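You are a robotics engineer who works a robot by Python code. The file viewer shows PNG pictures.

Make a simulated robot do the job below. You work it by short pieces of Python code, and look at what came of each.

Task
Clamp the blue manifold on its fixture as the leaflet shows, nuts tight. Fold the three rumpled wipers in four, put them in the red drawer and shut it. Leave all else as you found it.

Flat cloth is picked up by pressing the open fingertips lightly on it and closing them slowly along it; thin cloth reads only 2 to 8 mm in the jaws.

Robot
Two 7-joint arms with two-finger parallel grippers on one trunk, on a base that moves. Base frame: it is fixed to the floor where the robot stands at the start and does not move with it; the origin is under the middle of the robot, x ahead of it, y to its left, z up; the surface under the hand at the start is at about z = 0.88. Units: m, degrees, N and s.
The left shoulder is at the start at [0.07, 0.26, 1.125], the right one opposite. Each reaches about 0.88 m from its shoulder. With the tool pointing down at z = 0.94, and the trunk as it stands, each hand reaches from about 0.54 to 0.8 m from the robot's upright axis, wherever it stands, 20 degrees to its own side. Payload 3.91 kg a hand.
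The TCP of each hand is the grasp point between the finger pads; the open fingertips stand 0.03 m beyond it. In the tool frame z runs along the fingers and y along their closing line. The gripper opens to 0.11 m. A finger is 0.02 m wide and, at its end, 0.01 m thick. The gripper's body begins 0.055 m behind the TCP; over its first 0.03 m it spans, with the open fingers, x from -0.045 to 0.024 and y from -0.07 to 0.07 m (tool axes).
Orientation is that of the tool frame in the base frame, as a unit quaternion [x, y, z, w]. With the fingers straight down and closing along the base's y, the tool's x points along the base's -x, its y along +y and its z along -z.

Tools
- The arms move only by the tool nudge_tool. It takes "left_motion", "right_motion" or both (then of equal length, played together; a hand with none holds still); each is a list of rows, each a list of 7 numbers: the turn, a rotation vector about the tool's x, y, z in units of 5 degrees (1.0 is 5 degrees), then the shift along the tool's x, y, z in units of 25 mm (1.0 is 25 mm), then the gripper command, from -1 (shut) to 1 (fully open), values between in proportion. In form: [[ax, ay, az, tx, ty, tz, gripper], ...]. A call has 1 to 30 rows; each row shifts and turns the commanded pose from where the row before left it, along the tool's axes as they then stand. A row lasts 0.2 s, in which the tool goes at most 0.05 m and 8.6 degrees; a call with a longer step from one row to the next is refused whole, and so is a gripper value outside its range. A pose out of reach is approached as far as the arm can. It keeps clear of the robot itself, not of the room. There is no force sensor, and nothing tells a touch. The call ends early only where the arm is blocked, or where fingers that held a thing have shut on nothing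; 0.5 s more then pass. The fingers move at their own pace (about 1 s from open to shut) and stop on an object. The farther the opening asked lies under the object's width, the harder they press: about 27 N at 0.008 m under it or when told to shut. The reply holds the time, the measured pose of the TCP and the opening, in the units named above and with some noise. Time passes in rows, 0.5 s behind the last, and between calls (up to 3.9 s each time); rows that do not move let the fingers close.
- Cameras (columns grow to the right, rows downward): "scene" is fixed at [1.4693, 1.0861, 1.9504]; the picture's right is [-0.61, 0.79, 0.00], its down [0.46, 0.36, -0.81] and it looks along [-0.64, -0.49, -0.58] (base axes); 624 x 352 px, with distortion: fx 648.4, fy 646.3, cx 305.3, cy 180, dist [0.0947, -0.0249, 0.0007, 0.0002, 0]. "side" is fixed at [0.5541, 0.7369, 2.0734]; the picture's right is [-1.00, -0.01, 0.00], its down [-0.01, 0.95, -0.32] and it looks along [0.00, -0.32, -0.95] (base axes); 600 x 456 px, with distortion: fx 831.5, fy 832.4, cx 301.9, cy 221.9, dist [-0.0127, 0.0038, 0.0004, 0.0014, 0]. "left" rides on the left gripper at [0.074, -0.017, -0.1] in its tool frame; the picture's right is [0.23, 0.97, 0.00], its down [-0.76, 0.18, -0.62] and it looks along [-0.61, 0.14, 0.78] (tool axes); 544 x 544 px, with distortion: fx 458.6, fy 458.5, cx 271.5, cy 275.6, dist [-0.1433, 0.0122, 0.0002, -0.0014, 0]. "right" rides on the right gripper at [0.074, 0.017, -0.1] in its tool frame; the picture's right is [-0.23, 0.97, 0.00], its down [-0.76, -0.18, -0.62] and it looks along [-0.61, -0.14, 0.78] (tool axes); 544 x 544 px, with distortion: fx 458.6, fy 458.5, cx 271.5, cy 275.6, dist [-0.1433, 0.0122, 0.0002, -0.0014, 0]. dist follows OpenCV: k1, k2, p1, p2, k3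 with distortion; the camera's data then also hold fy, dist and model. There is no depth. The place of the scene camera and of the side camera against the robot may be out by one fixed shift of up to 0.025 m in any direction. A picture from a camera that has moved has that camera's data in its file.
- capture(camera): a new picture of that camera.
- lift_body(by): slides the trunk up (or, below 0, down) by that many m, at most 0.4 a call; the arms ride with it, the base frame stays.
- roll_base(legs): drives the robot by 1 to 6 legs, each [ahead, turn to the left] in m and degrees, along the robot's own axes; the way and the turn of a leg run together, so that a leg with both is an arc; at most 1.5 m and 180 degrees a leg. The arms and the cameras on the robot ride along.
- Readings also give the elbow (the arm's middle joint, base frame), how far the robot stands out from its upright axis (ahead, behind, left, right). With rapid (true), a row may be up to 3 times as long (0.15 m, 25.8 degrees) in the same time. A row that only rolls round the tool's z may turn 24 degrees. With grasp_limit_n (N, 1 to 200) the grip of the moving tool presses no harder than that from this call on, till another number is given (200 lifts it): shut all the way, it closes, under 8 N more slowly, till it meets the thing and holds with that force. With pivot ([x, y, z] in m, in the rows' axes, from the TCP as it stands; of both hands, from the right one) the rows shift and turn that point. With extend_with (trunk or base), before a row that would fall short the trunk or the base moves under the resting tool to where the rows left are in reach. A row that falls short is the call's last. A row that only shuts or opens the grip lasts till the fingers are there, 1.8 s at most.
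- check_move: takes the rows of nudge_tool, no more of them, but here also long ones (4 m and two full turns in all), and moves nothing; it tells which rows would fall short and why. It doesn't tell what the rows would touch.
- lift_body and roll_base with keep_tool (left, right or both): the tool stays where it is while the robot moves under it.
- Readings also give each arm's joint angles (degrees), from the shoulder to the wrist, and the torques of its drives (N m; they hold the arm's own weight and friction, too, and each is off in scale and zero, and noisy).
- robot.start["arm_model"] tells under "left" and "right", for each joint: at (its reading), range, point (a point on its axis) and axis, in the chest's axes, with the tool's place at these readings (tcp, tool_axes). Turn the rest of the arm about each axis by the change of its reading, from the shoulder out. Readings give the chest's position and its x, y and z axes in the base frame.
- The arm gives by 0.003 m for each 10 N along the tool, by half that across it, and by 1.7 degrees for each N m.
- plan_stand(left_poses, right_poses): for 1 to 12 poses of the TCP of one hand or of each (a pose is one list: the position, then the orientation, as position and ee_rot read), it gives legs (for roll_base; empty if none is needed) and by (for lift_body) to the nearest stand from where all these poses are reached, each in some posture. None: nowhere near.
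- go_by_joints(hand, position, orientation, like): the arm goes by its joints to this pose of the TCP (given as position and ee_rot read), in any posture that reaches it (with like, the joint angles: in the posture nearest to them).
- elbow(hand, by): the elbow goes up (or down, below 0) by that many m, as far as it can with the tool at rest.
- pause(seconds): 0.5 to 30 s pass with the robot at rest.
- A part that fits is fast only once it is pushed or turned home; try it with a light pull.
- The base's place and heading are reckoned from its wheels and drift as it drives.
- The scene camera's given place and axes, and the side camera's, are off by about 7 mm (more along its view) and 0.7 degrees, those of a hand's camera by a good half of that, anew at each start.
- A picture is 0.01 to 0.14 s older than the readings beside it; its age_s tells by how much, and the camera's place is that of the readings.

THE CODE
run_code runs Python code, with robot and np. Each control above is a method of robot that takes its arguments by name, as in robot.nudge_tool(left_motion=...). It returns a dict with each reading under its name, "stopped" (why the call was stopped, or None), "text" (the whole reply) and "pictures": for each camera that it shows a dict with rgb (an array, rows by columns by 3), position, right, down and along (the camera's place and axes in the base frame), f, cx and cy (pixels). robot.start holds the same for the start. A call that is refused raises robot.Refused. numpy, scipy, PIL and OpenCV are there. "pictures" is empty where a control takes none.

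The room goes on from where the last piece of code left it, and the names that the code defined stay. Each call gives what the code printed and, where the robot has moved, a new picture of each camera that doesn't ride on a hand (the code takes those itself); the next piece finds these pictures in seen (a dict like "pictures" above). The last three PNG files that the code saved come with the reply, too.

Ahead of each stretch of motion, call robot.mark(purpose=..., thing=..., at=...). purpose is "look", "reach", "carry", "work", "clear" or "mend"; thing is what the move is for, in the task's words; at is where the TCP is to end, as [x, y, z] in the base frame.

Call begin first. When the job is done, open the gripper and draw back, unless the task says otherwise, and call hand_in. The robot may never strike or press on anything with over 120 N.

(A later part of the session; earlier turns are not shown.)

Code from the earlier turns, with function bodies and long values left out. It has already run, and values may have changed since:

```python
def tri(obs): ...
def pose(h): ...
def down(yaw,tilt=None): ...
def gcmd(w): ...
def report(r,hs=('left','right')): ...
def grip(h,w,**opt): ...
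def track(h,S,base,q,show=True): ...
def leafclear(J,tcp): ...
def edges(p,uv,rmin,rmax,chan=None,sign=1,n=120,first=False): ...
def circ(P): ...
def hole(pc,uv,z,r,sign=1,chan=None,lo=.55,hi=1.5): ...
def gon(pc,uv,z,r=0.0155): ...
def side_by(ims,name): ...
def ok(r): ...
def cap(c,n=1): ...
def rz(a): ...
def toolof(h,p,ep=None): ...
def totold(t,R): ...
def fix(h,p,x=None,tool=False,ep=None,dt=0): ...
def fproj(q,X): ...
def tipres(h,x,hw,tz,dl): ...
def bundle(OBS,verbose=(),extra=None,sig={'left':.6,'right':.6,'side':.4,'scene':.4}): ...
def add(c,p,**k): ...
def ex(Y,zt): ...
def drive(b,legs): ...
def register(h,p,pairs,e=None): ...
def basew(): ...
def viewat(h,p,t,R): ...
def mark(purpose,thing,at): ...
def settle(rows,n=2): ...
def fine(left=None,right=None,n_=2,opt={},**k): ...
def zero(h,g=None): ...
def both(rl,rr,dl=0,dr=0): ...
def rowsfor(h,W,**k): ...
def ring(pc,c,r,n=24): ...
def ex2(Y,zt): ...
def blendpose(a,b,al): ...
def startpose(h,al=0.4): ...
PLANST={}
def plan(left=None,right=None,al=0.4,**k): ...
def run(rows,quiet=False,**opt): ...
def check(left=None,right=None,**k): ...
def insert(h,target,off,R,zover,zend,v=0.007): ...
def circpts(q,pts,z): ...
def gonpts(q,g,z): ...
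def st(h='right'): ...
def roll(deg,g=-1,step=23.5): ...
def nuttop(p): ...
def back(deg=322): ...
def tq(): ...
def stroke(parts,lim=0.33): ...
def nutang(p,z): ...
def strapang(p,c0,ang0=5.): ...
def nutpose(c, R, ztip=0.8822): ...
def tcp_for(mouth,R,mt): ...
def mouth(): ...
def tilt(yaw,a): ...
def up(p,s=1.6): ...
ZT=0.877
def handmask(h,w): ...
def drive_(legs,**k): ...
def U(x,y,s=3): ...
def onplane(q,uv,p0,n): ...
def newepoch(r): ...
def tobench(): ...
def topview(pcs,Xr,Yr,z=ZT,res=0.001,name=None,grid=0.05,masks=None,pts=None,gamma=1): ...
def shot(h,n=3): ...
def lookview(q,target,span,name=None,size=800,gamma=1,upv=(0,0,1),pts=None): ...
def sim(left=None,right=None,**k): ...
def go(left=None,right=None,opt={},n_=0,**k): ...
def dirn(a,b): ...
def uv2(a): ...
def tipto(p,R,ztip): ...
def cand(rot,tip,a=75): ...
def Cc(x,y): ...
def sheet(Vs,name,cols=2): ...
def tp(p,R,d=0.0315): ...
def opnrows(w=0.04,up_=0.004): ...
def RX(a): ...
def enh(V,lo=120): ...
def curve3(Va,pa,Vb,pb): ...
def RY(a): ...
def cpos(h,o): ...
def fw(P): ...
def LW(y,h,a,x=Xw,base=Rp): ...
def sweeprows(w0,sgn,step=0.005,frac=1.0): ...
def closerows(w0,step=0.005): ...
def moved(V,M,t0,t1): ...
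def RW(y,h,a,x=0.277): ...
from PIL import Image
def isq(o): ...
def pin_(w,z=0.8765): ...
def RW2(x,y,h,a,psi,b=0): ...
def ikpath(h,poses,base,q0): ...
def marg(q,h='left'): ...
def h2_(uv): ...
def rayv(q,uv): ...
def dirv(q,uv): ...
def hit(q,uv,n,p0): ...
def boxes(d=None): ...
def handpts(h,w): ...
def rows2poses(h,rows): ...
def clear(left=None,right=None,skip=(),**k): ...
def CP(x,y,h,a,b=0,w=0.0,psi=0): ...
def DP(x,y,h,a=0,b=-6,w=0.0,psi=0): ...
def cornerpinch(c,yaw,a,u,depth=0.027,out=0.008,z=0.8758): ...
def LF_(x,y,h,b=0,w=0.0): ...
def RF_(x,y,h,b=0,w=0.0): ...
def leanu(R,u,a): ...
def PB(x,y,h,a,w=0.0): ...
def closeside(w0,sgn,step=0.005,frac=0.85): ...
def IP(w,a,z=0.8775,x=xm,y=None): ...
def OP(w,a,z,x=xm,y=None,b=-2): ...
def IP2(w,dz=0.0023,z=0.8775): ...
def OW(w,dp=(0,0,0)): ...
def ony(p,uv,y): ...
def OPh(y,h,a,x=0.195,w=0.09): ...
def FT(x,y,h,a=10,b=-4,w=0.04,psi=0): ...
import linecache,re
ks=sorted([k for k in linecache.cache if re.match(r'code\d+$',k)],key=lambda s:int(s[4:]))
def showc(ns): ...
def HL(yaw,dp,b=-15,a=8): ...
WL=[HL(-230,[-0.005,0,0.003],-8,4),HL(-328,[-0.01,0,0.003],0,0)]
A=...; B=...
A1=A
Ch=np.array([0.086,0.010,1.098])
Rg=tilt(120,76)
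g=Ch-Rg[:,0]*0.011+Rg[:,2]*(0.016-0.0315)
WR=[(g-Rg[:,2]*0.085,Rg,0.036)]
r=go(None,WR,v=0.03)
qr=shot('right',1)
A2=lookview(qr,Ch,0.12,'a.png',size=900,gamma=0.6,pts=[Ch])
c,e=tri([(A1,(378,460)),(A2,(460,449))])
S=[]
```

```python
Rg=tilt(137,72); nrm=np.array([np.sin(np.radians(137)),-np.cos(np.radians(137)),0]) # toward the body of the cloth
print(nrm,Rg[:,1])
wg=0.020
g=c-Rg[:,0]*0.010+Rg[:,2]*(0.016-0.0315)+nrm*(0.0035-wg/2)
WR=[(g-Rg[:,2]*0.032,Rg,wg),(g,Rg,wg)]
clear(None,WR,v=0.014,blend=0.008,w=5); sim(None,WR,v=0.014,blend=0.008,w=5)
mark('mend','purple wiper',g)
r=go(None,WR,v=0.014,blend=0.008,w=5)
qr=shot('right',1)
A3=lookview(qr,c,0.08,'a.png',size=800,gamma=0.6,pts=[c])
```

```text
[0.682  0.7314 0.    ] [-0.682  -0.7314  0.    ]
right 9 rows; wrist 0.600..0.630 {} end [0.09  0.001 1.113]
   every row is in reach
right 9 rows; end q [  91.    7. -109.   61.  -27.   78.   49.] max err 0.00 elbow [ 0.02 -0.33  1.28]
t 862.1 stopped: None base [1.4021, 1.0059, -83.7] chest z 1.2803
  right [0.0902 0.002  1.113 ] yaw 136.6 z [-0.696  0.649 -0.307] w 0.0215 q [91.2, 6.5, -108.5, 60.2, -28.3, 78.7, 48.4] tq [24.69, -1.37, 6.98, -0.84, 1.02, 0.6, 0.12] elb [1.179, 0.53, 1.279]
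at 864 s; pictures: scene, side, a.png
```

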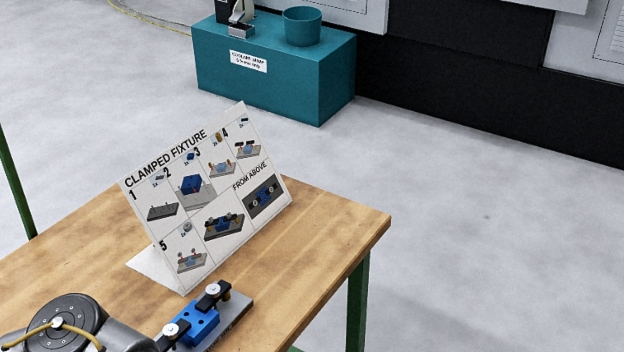

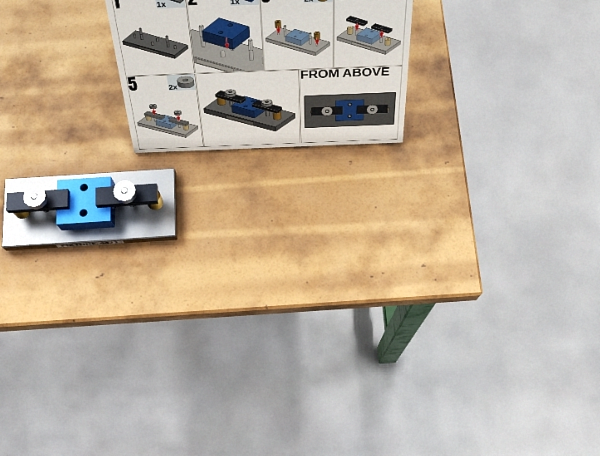

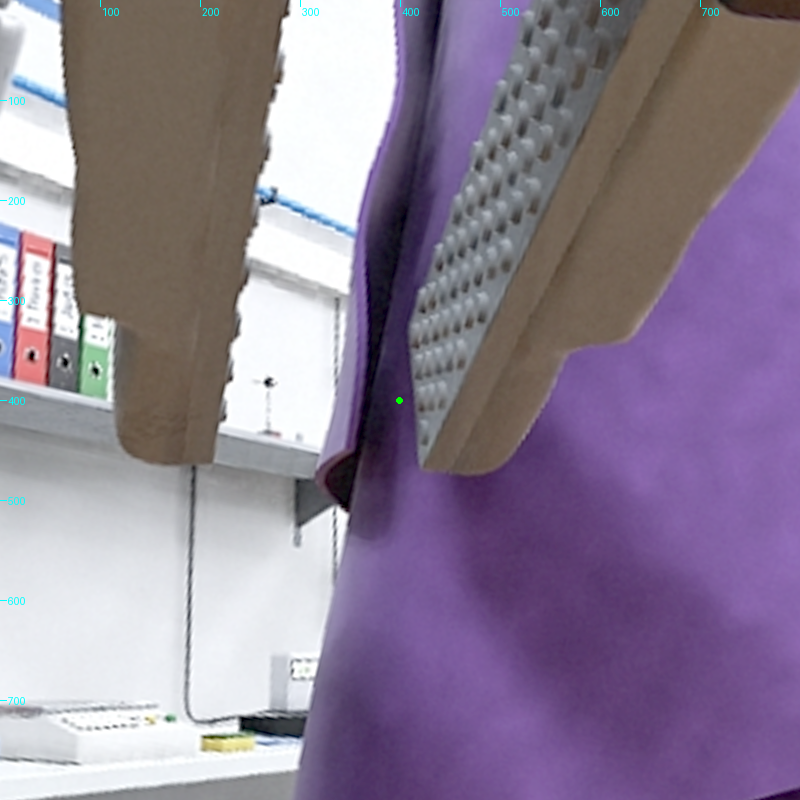

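```python
g2=g-nrm*0.008
r=go(None,[(g2,Rg,wg)],v=0.003,n_=2)
qr=shot('right',1)
A3=lookview(qr,c-nrm*0.008,0.08,'a.png',size=800,gamma=0.6,pts=[c,c-nrm*0.008])
```

```text
t 865.8 stopped: None base [1.4021, 1.0059, -83.8] chest z 1.2803
  right [ 0.0842 -0.0043  1.1124] yaw 136.6 z [-0.696  0.649 -0.307] w 0.0215 q [91.2, 8.1, -107.9, 63.0, -28.7, 77.2, 48.3] tq [24.62, -2.49, 7.35, -1.02, 1.09, 0.59, 0.12] elb [1.168, 0.529, 1.279]
at 866 s; pictures: scene, side, a.png
```

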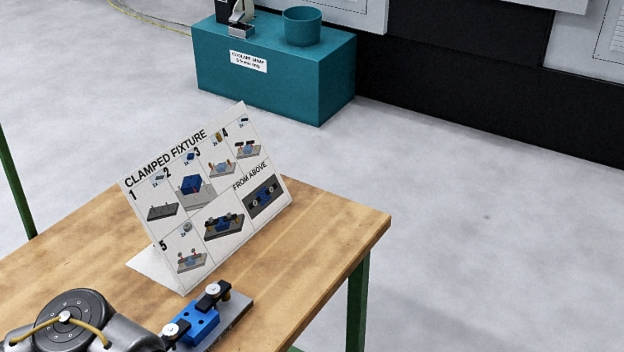

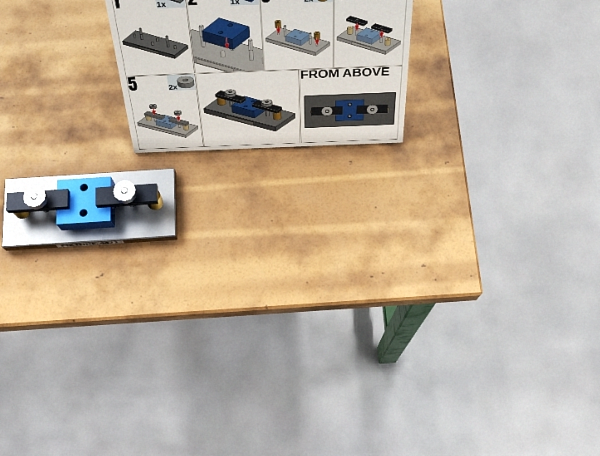

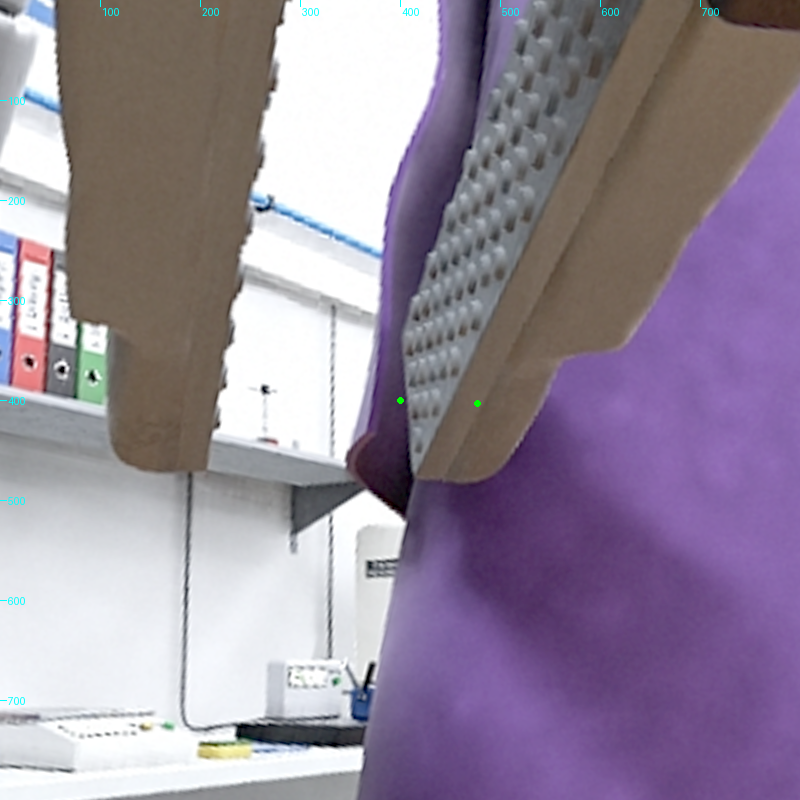

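```python
g3=g2-nrm*0.003+Rg[:,2]*0.006
rows,_=plan(None,[(g3,Rg,wg)],v=0.004)
r=run({'right':rows['right']+[[0,0,0,0,0,0.01,gcmd(0.016)],[0,0,0,0,0,0,-1]]})
qr=shot('right',1)
A3=lookview(qr,c-nrm*0.015,0.08,'a.png',size=800,gamma=0.6)
```

```text
t 867.8 stopped: None base [1.4021, 1.0059, -83.8] chest z 1.2803
  right [ 0.0779 -0.0027  1.1109] yaw 138.1 z [-0.694  0.651 -0.308] w 0.0012 q [90.9, 8.9, -107.0, 65.2, -28.9, 75.3, 48.1] tq [24.61, -2.52, 7.06, -0.74, 1.05, 0.53, 0.12] elb [1.163, 0.529, 1.277]
at 869 s; pictures: scene, side, a.png
```

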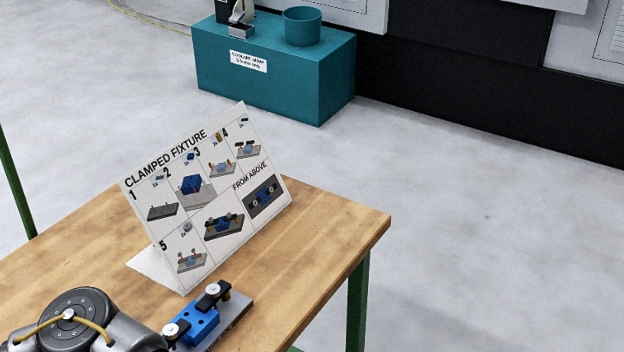

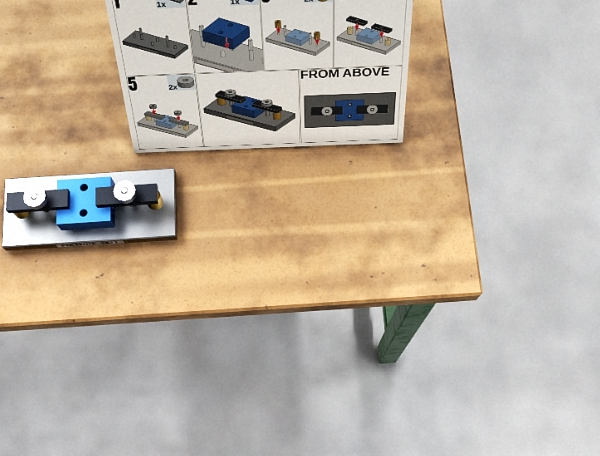

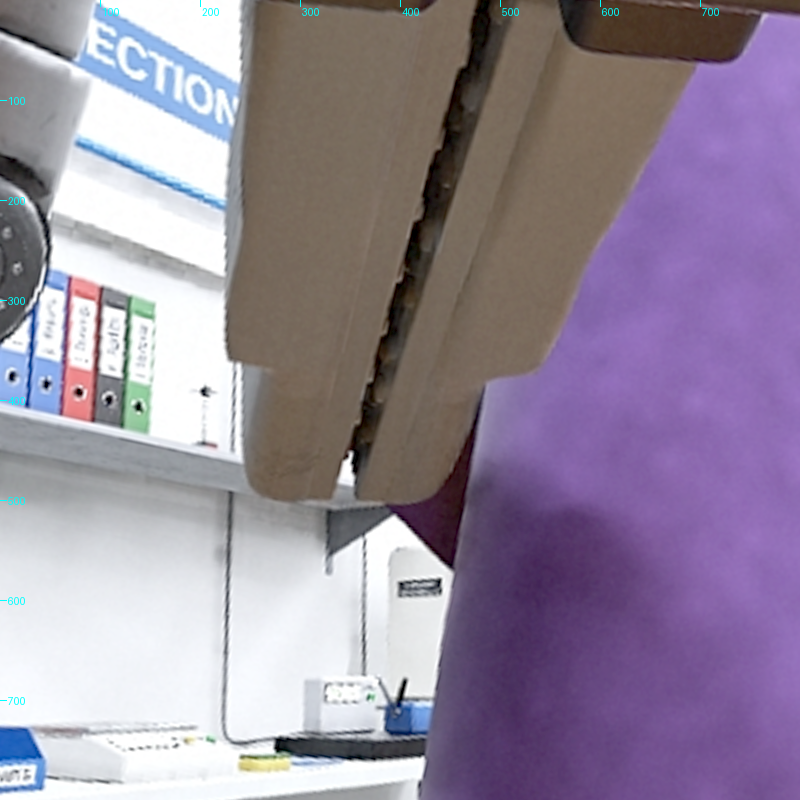

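```python
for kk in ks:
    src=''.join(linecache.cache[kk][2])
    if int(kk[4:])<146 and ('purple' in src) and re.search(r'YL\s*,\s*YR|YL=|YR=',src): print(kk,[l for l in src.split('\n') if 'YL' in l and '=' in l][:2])
RL2=RY(-10)@tilt(90,-4); RR2=RY(-10)@tilt(90,14)
def two(x,h,yl,yr,b=-10,dh=0,dx=0):
    RL_=RY(b)@tilt(90,-4); RR_=RY(b)@tilt(90,14)
    return (tp(np.array([x,yl,ZT+h]),RL_),RL_,0),(tp(np.array([x+dx,yr,ZT+h+dh]),RR_),RR_,0)
eL,eR=two(0.06,0.335,0.028,-0.232)
mL=(tp(np.array([0.09,0.062,1.325]),RY(-4)@down(62)),RY(-4)@down(62),0)
mR=(tp(np.array([0.055,-0.135,1.185]),tilt(108,45)),tilt(108,45),0)
clear([mL,eL],[mR,eR],w=5.5,v=0.028); sim([mL,eL],[mR,eR],w=5.5,v=0.028)
rows,S=plan([mL,eL],[mR,eR],w=5.5,v=0.028);PLANST.clear()
print([round(float(np.linalg.norm(a[0]+a[1][:,2]*0.0315-b[0]-b[1][:,2]*0.0315)),3) for a,b in zip(S['left'],S['right'])])
```

```text
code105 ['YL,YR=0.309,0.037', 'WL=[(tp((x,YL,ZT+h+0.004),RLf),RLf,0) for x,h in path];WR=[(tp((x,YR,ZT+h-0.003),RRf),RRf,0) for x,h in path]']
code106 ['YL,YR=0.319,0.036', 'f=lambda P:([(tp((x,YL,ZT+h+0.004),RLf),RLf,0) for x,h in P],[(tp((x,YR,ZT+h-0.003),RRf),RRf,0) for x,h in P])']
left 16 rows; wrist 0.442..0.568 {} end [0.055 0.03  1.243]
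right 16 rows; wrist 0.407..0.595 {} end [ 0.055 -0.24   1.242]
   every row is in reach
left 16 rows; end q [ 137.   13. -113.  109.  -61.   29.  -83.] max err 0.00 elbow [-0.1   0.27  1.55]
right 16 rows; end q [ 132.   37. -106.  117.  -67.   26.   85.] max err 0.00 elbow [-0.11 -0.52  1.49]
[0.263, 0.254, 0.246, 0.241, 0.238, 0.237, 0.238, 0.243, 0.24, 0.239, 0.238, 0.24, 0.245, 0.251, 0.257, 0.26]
at 879 s; pictures: scene, side
```

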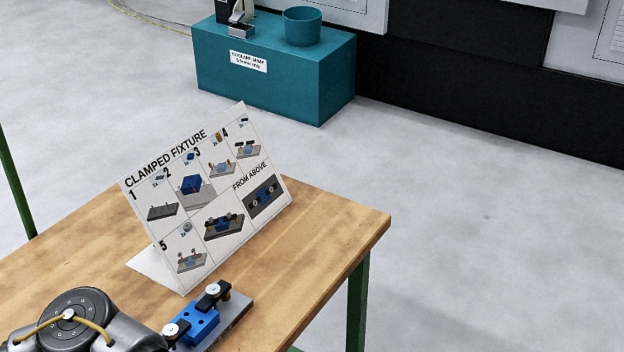

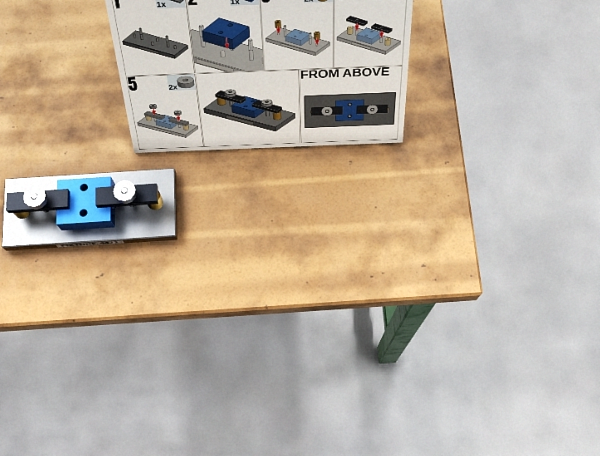

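```python
eL,eR=two(0.06,0.33,0.030,-0.238)
mark('work','purple wiper',eR[0])
r=go([mL,eL],[mR,eR],w=5.5,v=0.028)
robot.pause(seconds=1.5)
ql=shot('left',1); qr=shot('right',1)
Image.fromarray(np.hstack([ql['rgb'],qr['rgb']])).resize((1632,816),Image.BICUBIC).save('a.png')
```

```text
t 884.7 stopped: None base [1.4021, 1.0059, -83.7] chest z 1.2802
  left [0.0551 0.0337 1.2389] yaw 88.9 z [ 0.173 -0.074 -0.982] w 0.0029 q [135.5, 14.4, -111.5, 108.8, -62.5, 28.4, -85.0] tq [16.28, 0.99, 4.28, -5.84, 0.03, -0.19, -0.14] elb [1.763, 0.706, 1.539]
  right [ 0.0549 -0.2456  1.2375] yaw 92.4 z [ 0.168  0.24  -0.956] w 0.0012 q [131.2, 38.1, -106.1, 117.4, -67.2, 25.4, 84.4] tq [16.31, -6.63, 6.19, -3.84, 0.5, -0.18, 0.1] elb [0.969, 0.643, 1.482]
at 889 s; pictures: scene, side, a.png
```

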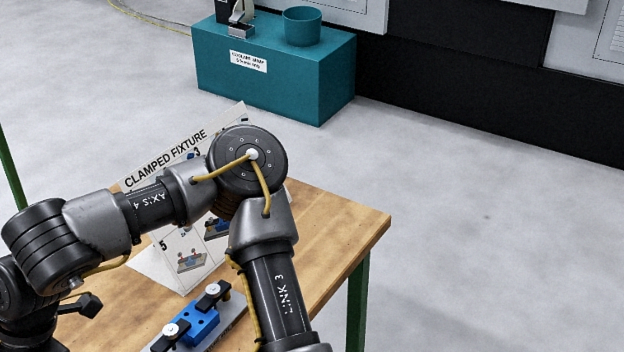

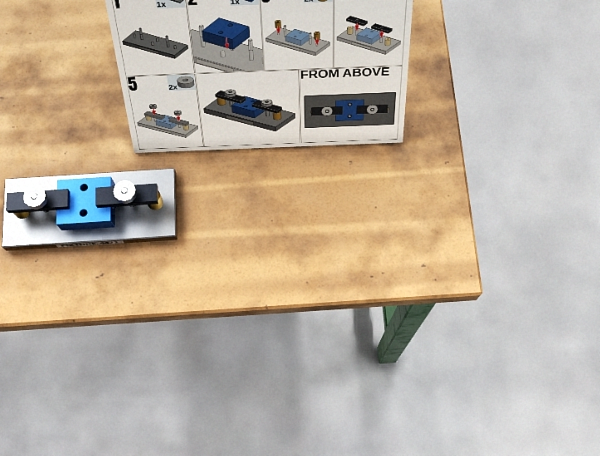

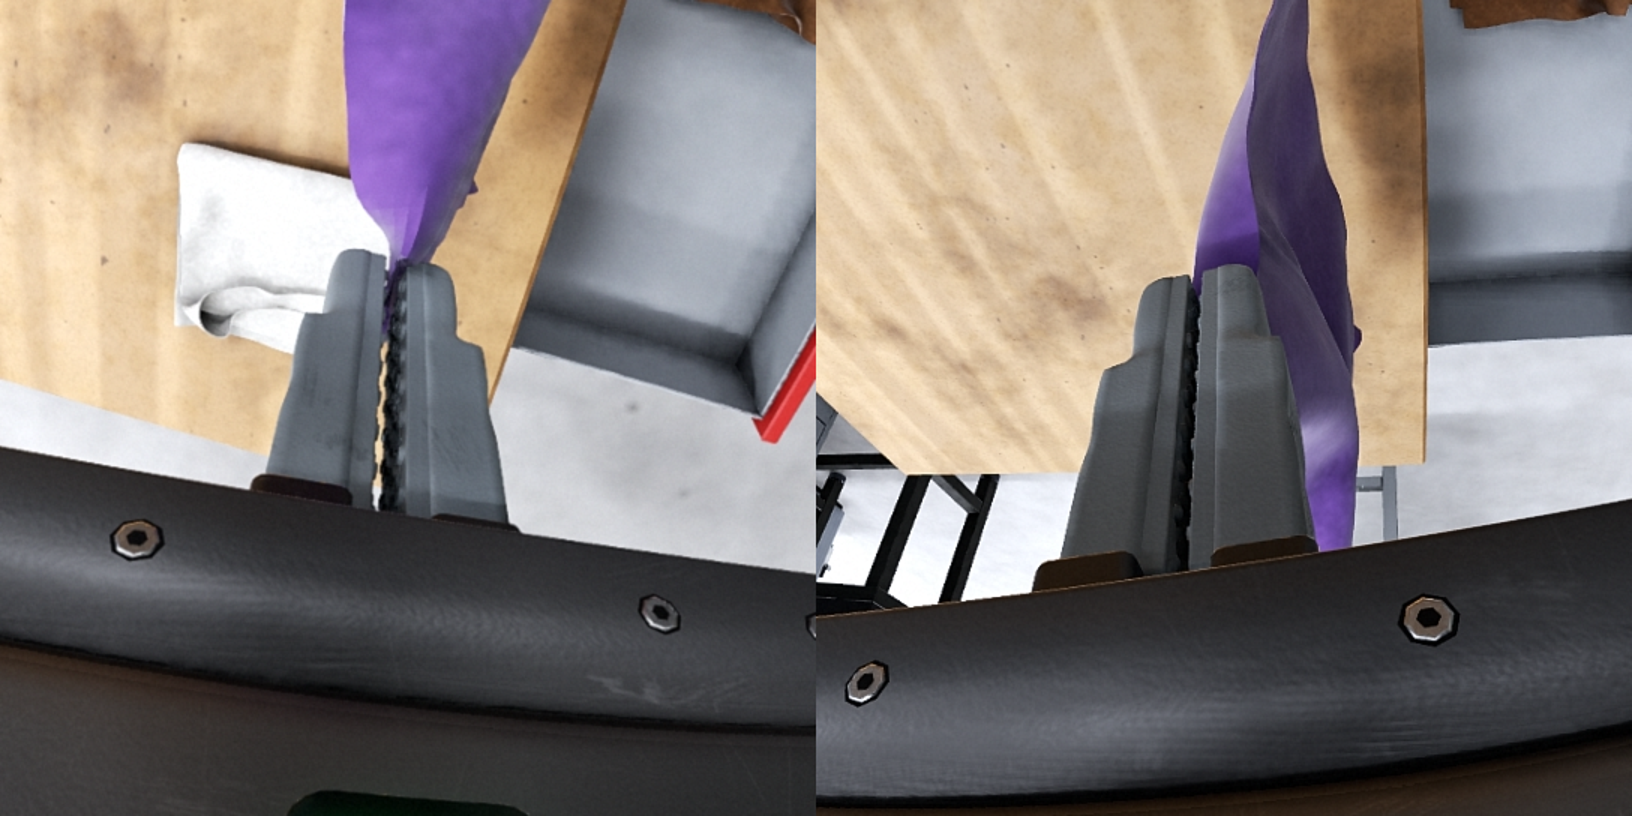

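```python
A=lookview(qr,(0.05,-0.10,1.08),0.34,'a.png',size=1000,gamma=0.65,upv=(0,1,0.5))
B=lookview(ql,(0.05,0.01,1.05),0.28,'b.png',size=1000,gamma=0.65,upv=(0,1,0.5))
print(qr['position'],ql['position'])
L=np.array([[0.06,y,1.207] for y in np.linspace(-0.238,0.03,12)]+[[0.06,y,0.90] for y in np.linspace(-0.25,0.04,12)])
A=lookview(qr,(0.05,-0.10,1.08),0.34,'a.png',size=1000,gamma=0.65,upv=(0,1,0.5),pts=L)
B=lookview(ql,(0.05,0.01,1.05),0.28,'b.png',size=1000,gamma=0.65,upv=(0,1,0.5),pts=L)
```

```text
[ 0.0229 -0.3365  1.3054] [ 0.0485 -0.0328  1.3451]
at 889 s; pictures: a.png, b.png
```

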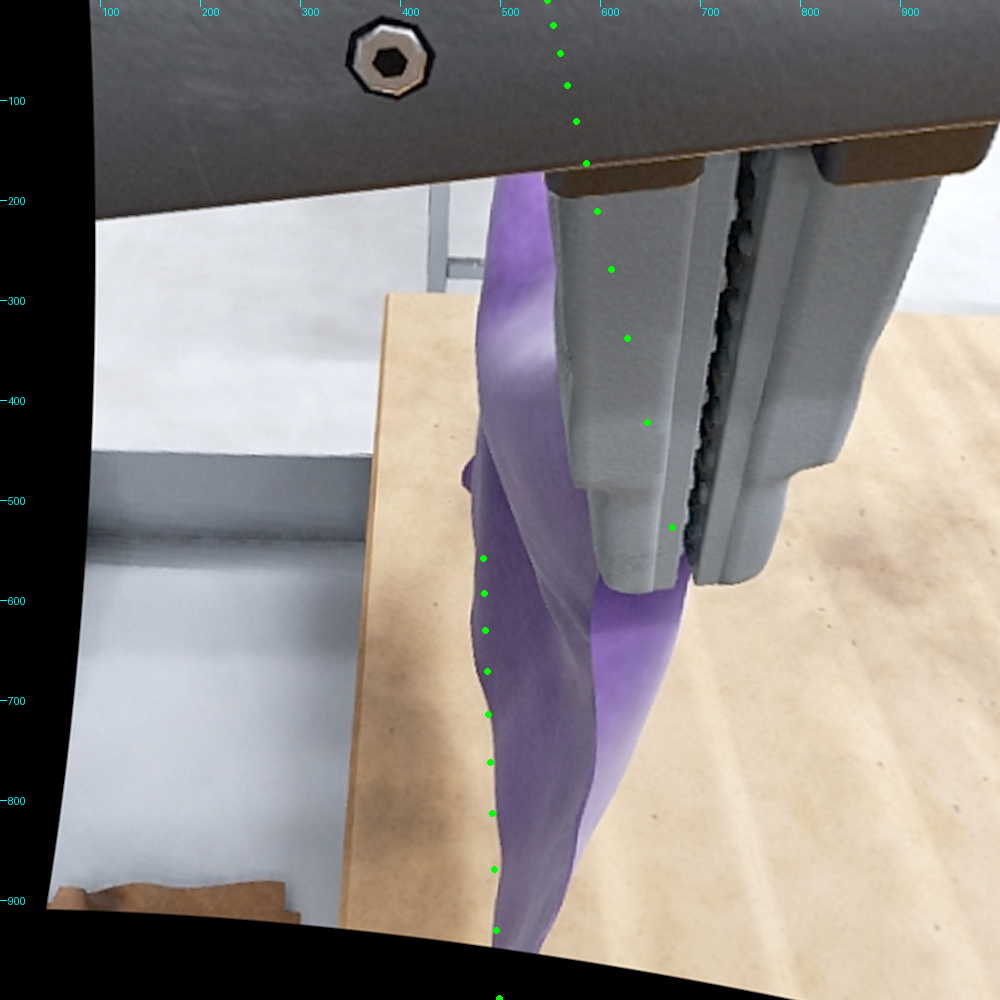

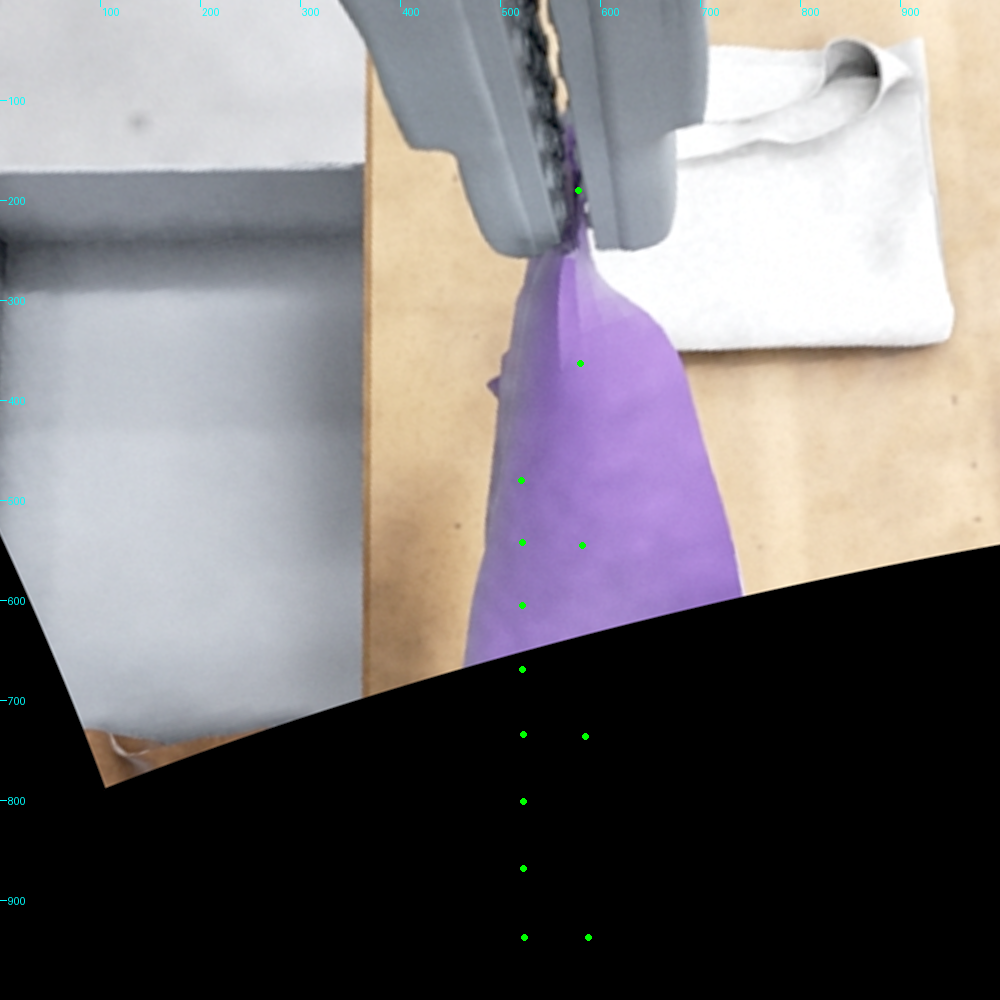

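```python
print(tri([(A,(462,478)),(B,(488,385))]))
for h in ('left','right'):
    t,R=pose(h);print(h,t+R[:,2]*0.0315)
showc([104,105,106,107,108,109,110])
```

```text
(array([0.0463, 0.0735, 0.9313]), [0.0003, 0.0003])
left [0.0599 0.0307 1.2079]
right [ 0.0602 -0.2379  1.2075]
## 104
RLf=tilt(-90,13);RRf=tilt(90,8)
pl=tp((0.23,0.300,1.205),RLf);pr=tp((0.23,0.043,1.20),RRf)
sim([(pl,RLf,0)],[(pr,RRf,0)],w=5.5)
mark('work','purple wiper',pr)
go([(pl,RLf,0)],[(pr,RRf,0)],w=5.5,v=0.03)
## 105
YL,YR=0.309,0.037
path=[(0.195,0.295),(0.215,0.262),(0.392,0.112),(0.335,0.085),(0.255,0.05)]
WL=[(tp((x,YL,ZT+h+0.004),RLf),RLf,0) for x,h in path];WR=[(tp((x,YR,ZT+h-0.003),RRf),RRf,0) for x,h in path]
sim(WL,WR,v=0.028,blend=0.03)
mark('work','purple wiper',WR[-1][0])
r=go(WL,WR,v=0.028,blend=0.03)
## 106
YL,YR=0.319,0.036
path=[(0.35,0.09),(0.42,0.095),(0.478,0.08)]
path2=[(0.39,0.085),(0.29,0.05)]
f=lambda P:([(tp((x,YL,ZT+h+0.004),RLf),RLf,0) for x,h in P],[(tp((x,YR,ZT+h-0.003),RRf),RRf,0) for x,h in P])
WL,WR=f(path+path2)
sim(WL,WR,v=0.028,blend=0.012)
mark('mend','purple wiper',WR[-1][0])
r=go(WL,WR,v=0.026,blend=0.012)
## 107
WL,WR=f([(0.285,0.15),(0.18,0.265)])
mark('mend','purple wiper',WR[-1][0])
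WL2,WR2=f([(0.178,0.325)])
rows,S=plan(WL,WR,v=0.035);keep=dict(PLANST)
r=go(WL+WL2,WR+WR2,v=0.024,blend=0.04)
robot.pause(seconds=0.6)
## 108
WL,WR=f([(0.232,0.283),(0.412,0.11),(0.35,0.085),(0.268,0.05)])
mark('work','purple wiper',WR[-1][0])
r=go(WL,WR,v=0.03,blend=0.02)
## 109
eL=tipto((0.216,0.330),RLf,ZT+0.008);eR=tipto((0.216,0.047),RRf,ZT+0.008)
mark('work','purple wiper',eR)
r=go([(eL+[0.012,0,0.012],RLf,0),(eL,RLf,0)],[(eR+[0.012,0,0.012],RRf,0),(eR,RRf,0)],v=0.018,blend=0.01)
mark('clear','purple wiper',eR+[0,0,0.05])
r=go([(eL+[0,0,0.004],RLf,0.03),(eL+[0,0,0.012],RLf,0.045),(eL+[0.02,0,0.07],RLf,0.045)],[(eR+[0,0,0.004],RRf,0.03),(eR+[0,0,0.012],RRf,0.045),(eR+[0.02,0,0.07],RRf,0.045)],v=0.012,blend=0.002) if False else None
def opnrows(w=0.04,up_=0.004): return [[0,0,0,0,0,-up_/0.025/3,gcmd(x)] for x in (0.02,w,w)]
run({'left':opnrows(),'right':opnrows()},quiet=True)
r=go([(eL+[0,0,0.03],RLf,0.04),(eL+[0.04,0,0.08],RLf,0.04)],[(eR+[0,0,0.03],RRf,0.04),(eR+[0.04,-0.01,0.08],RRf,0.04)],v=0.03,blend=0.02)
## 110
at 894 s; pictures: none, as the robot has not moved
```

```python
def two(x,h,dx=0,dh=-0.024,b=-10,yl=0.030,yr=-0.250):
    RL_=RY(b)@tilt(90,-4); RR_=RY(b)@tilt(90,14)
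    return (tp(np.array([x+dx,yl,ZT+h+dh]),RL_),RL_,0),(tp(np.array([x,yr,ZT+h]),RR_),RR_,0)
eL,eR=two(0.052,0.322)
mark('work','purple wiper',eR[0])
r=go([eL],[eR],v=0.008)
robot.pause(seconds=1.0)
ql=shot('left',1); qr=shot('right',1)
L=np.array([[0.052,y,0.895] for y in np.linspace(-0.26,0.04,7)])
A=lookview(qr,(0.05,-0.10,1.06),0.34,'a.png',size=900,gamma=0.65,upv=(0,1,0.5),pts=L)
B=lookview(ql,(0.05,0.01,1.03),0.28,'b.png',size=900,gamma=0.65,upv=(0,1,0.5),pts=L)
P=[two(0.105,0.280,b=-11),two(0.285,0.11,b=-17),two(0.225,0.085,0.012,-0.018,b=-14),two(0.14,0.055,0.02,-0.008,b=-8)]
clear([p[0] for p in P],[p[1] for p in P],v=0.028,blend=0.02)
```

```text
t 897.8 stopped: None base [1.4021, 1.0059, -83.8] chest z 1.2802
  left [0.0468 0.033  1.2064] yaw 89.4 z [ 0.172 -0.073 -0.982] w 0.0029 q [132.3, 14.6, -111.4, 113.0, -61.5, 23.4, -81.2] tq [16.37, 0.29, 4.53, -5.55, 0.0, -0.18, -0.16] elb [1.765, 0.693, 1.524]
  right [ 0.0468 -0.2573  1.2289] yaw 92.4 z [ 0.168  0.24  -0.956] w 0.0012 q [130.9, 40.4, -106.2, 119.9, -67.3, 24.5, 84.4] tq [15.9, -6.2, 6.76, -3.41, 0.57, -0.24, 0.09] elb [0.955, 0.647, 1.475]
left 18 rows; wrist 0.429..0.600 {'bench': (0.045, 'finger', 17)} end [0.156 0.032 0.955]
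right 18 rows; wrist 0.401..0.577 {'bench': (0.051, 'finger', 17)} end [ 0.136 -0.258  0.962]
   every row is in reach
at 907 s; pictures: scene, side, a.png, b.png
```

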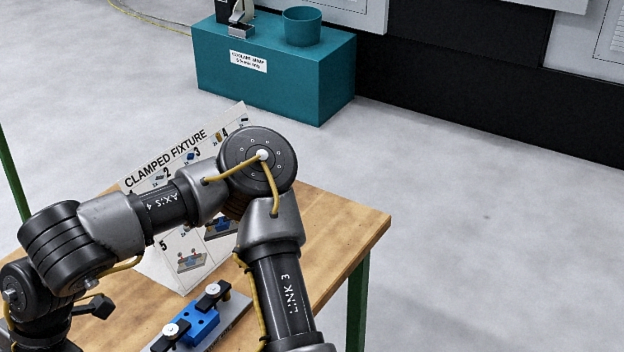

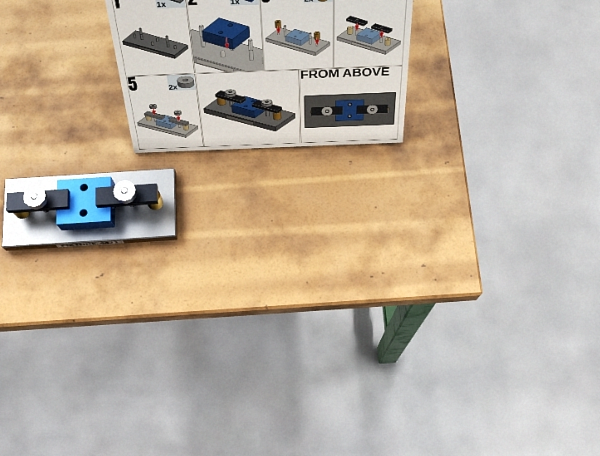

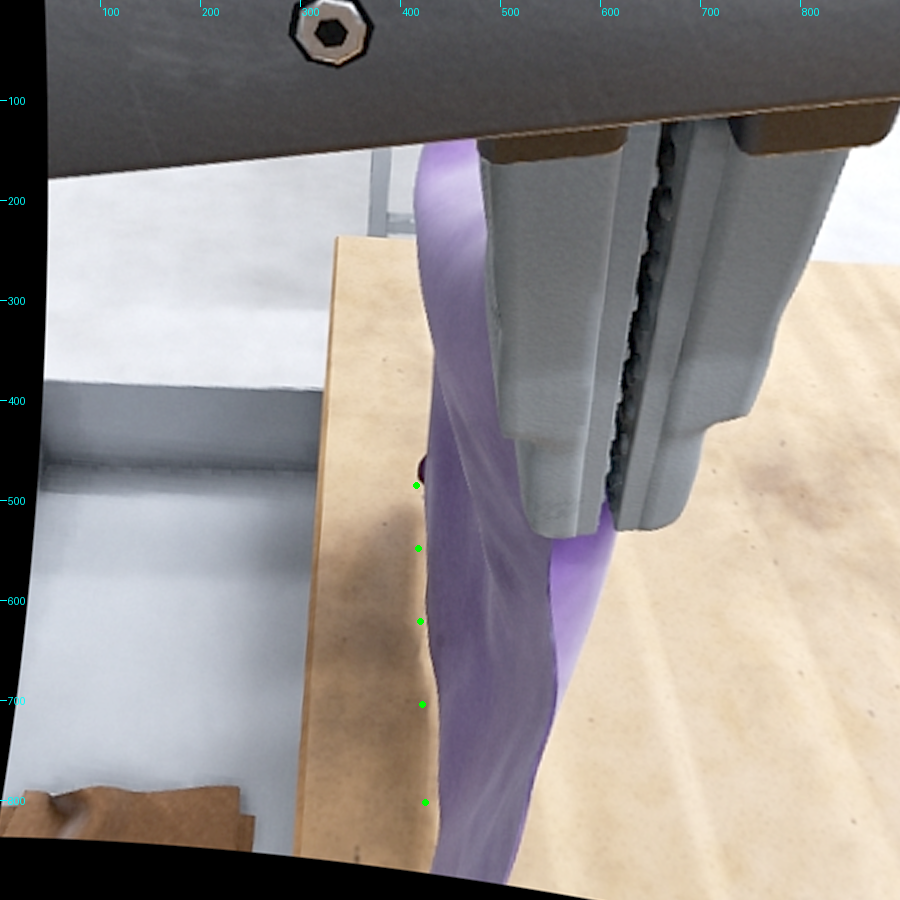

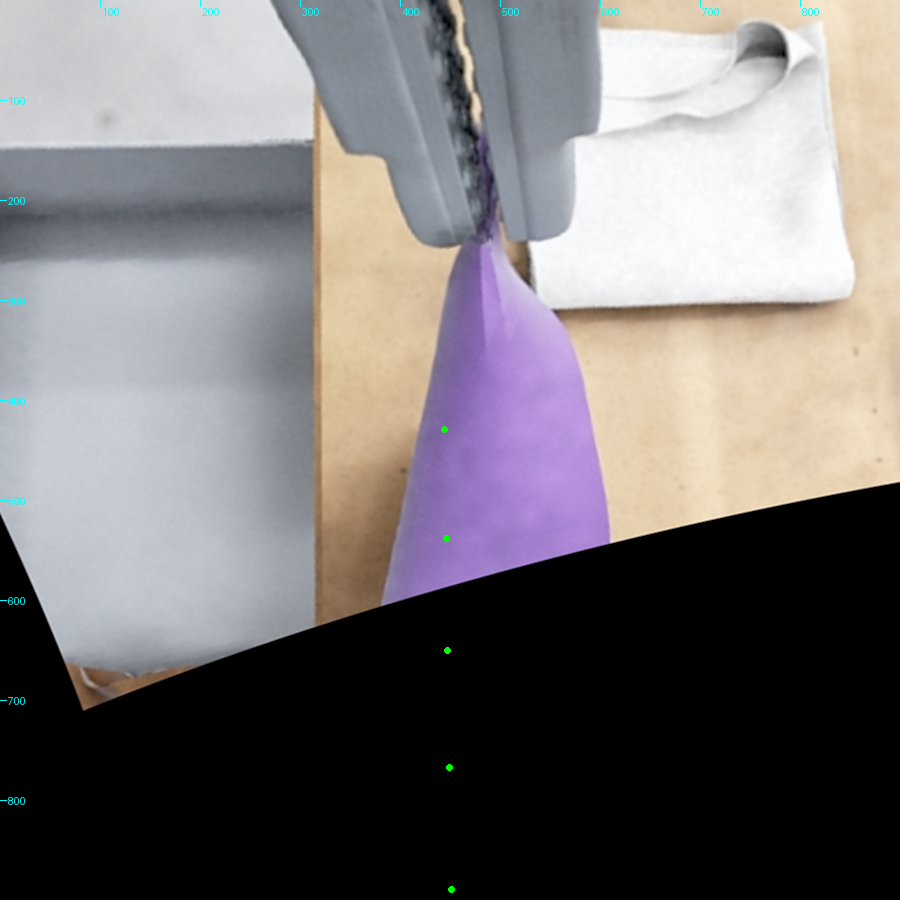

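```python
P=[two(0.085,0.300,b=-10),two(0.125,0.272,b=-11),two(0.292,0.11,b=-17),two(0.232,0.085,0.012,-0.018,b=-14),two(0.15,0.055,0.02,-0.008,b=-8)]
mark('work','purple wiper',P[-1][1][0])
r=go([p[0] for p in P],[p[1] for p in P],v=0.028,blend=0.02)
ql=shot('left'); qr=shot('right')
topview([ql,qr],(0.0,0.32),(-0.32,0.12),z=ZT+0.002,res=0.0004,name='a.png',grid=0.025,gamma=0.8)
Image.fromarray(np.hstack([ql['rgb'],qr['rgb']])).resize((1632,816),Image.BICUBIC).save('b.png')
```

```text
t 911.4 stopped: None base [1.4021, 1.0059, -83.8] chest z 1.2794
  left [0.1653 0.0334 0.9557] yaw 89.4 z [ 0.136 -0.069 -0.988] w 0.0029 q [98.6, 7.1, -121.2, 81.3, -55.6, 6.1, -105.1] tq [22.5, 0.41, 5.22, -3.27, 0.16, -0.2, -0.16] elb [1.73, 0.595, 1.321]
  right [ 0.1464 -0.2569  0.9622] yaw 92.0 z [ 0.143  0.241 -0.96 ] w 0.0012 q [99.0, 32.4, -120.0, 96.7, -47.9, 3.2, 64.2] tq [22.2, -3.65, 7.38, -0.87, 0.5, -0.09, 0.08] elb [1.008, 0.558, 1.316]
at 918 s; pictures: scene, side, a.png, b.png
```

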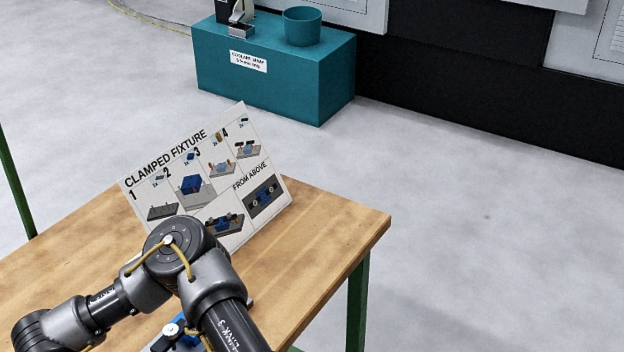

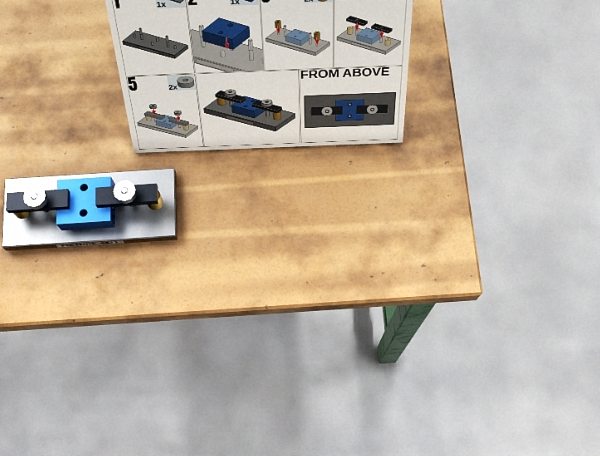

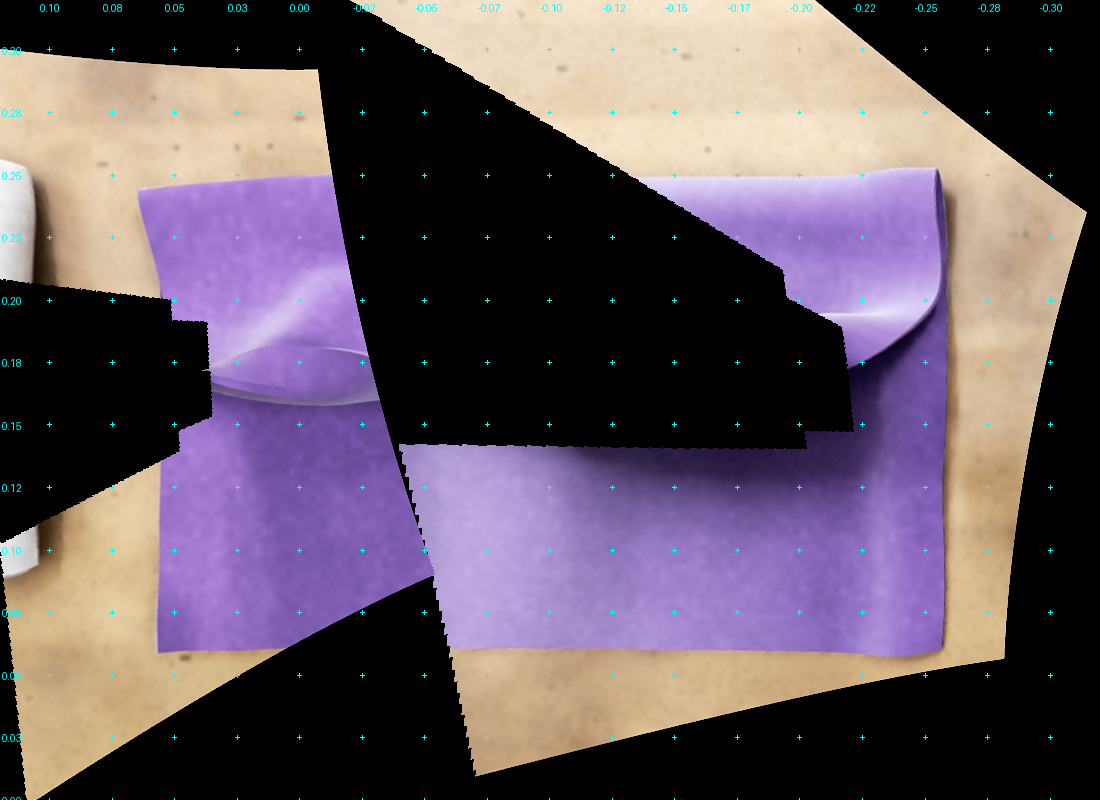

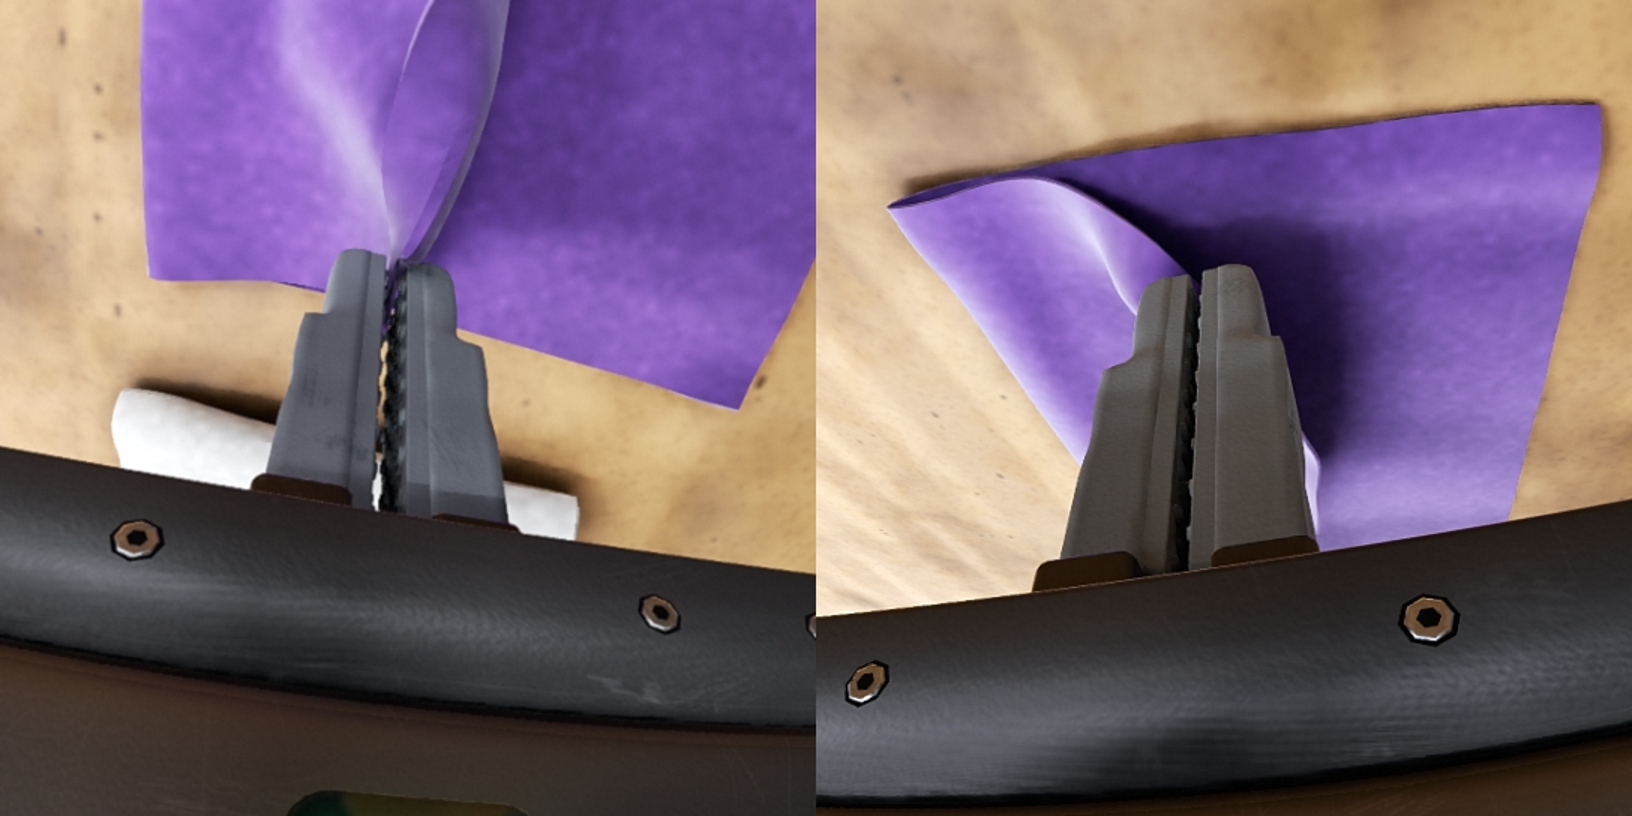

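```python
P=[two(0.108,0.032,0.02,-0.003,b=-16,yl=0.037,yr=-0.2495),two(0.076,0.014,0.018,0.0,b=-24,yl=0.041,yr=-0.249)]
clear([p[0] for p in P],[p[1] for p in P],v=0.018,blend=0.02)
mark('work','purple wiper',P[-1][1][0])
r=go([p[0] for p in P],[p[1] for p in P],v=0.018,blend=0.02)
ql=shot('left'); qr=shot('right')
topview([ql,qr],(0.0,0.32),(-0.32,0.12),z=ZT+0.002,res=0.0004,name='a.png',grid=0.025,gamma=0.8)
Image.fromarray(np.hstack([ql['rgb'],qr['rgb']])).resize((1632,816),Image.BICUBIC).save('b.png')
```

```text
left 7 rows; wrist 0.437..0.533 {'bench': (0.01, 'finger', 6)} end [0.081 0.043 0.92 ]
right 7 rows; wrist 0.396..0.486 {'bench': (0.008, 'finger', 6)} end [ 0.064 -0.257  0.919]
   every row is in reach
t 927.2 stopped: stopped in row 7 (right hand): the held thing left the tool; the commanded pose is now the measured one base [1.4021, 1.0059, -83.8] chest z 1.2795
  left [0.0811 0.0442 0.9202] yaw 88.3 z [ 0.404 -0.071 -0.912] w 0.0035 q [95.6, 11.0, -123.7, 110.3, -55.3, -29.7, -86.2] tq [18.99, -1.03, 4.97, -0.91, -0.04, -0.22, -0.17] elb [1.756, 0.598, 1.299]
  right [ 0.0637 -0.2561  0.9196] yaw 95.6 z [ 0.393  0.243 -0.887] w 0.0 q [91.0, 40.3, -121.5, 120.7, -39.8, -32.7, 65.1] tq [18.67, -2.8, 6.76, 1.22, 0.8, -0.27, 0.04] elb [0.961, 0.579, 1.269]
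at 927 s; pictures: scene, side, a.png, b.png
```

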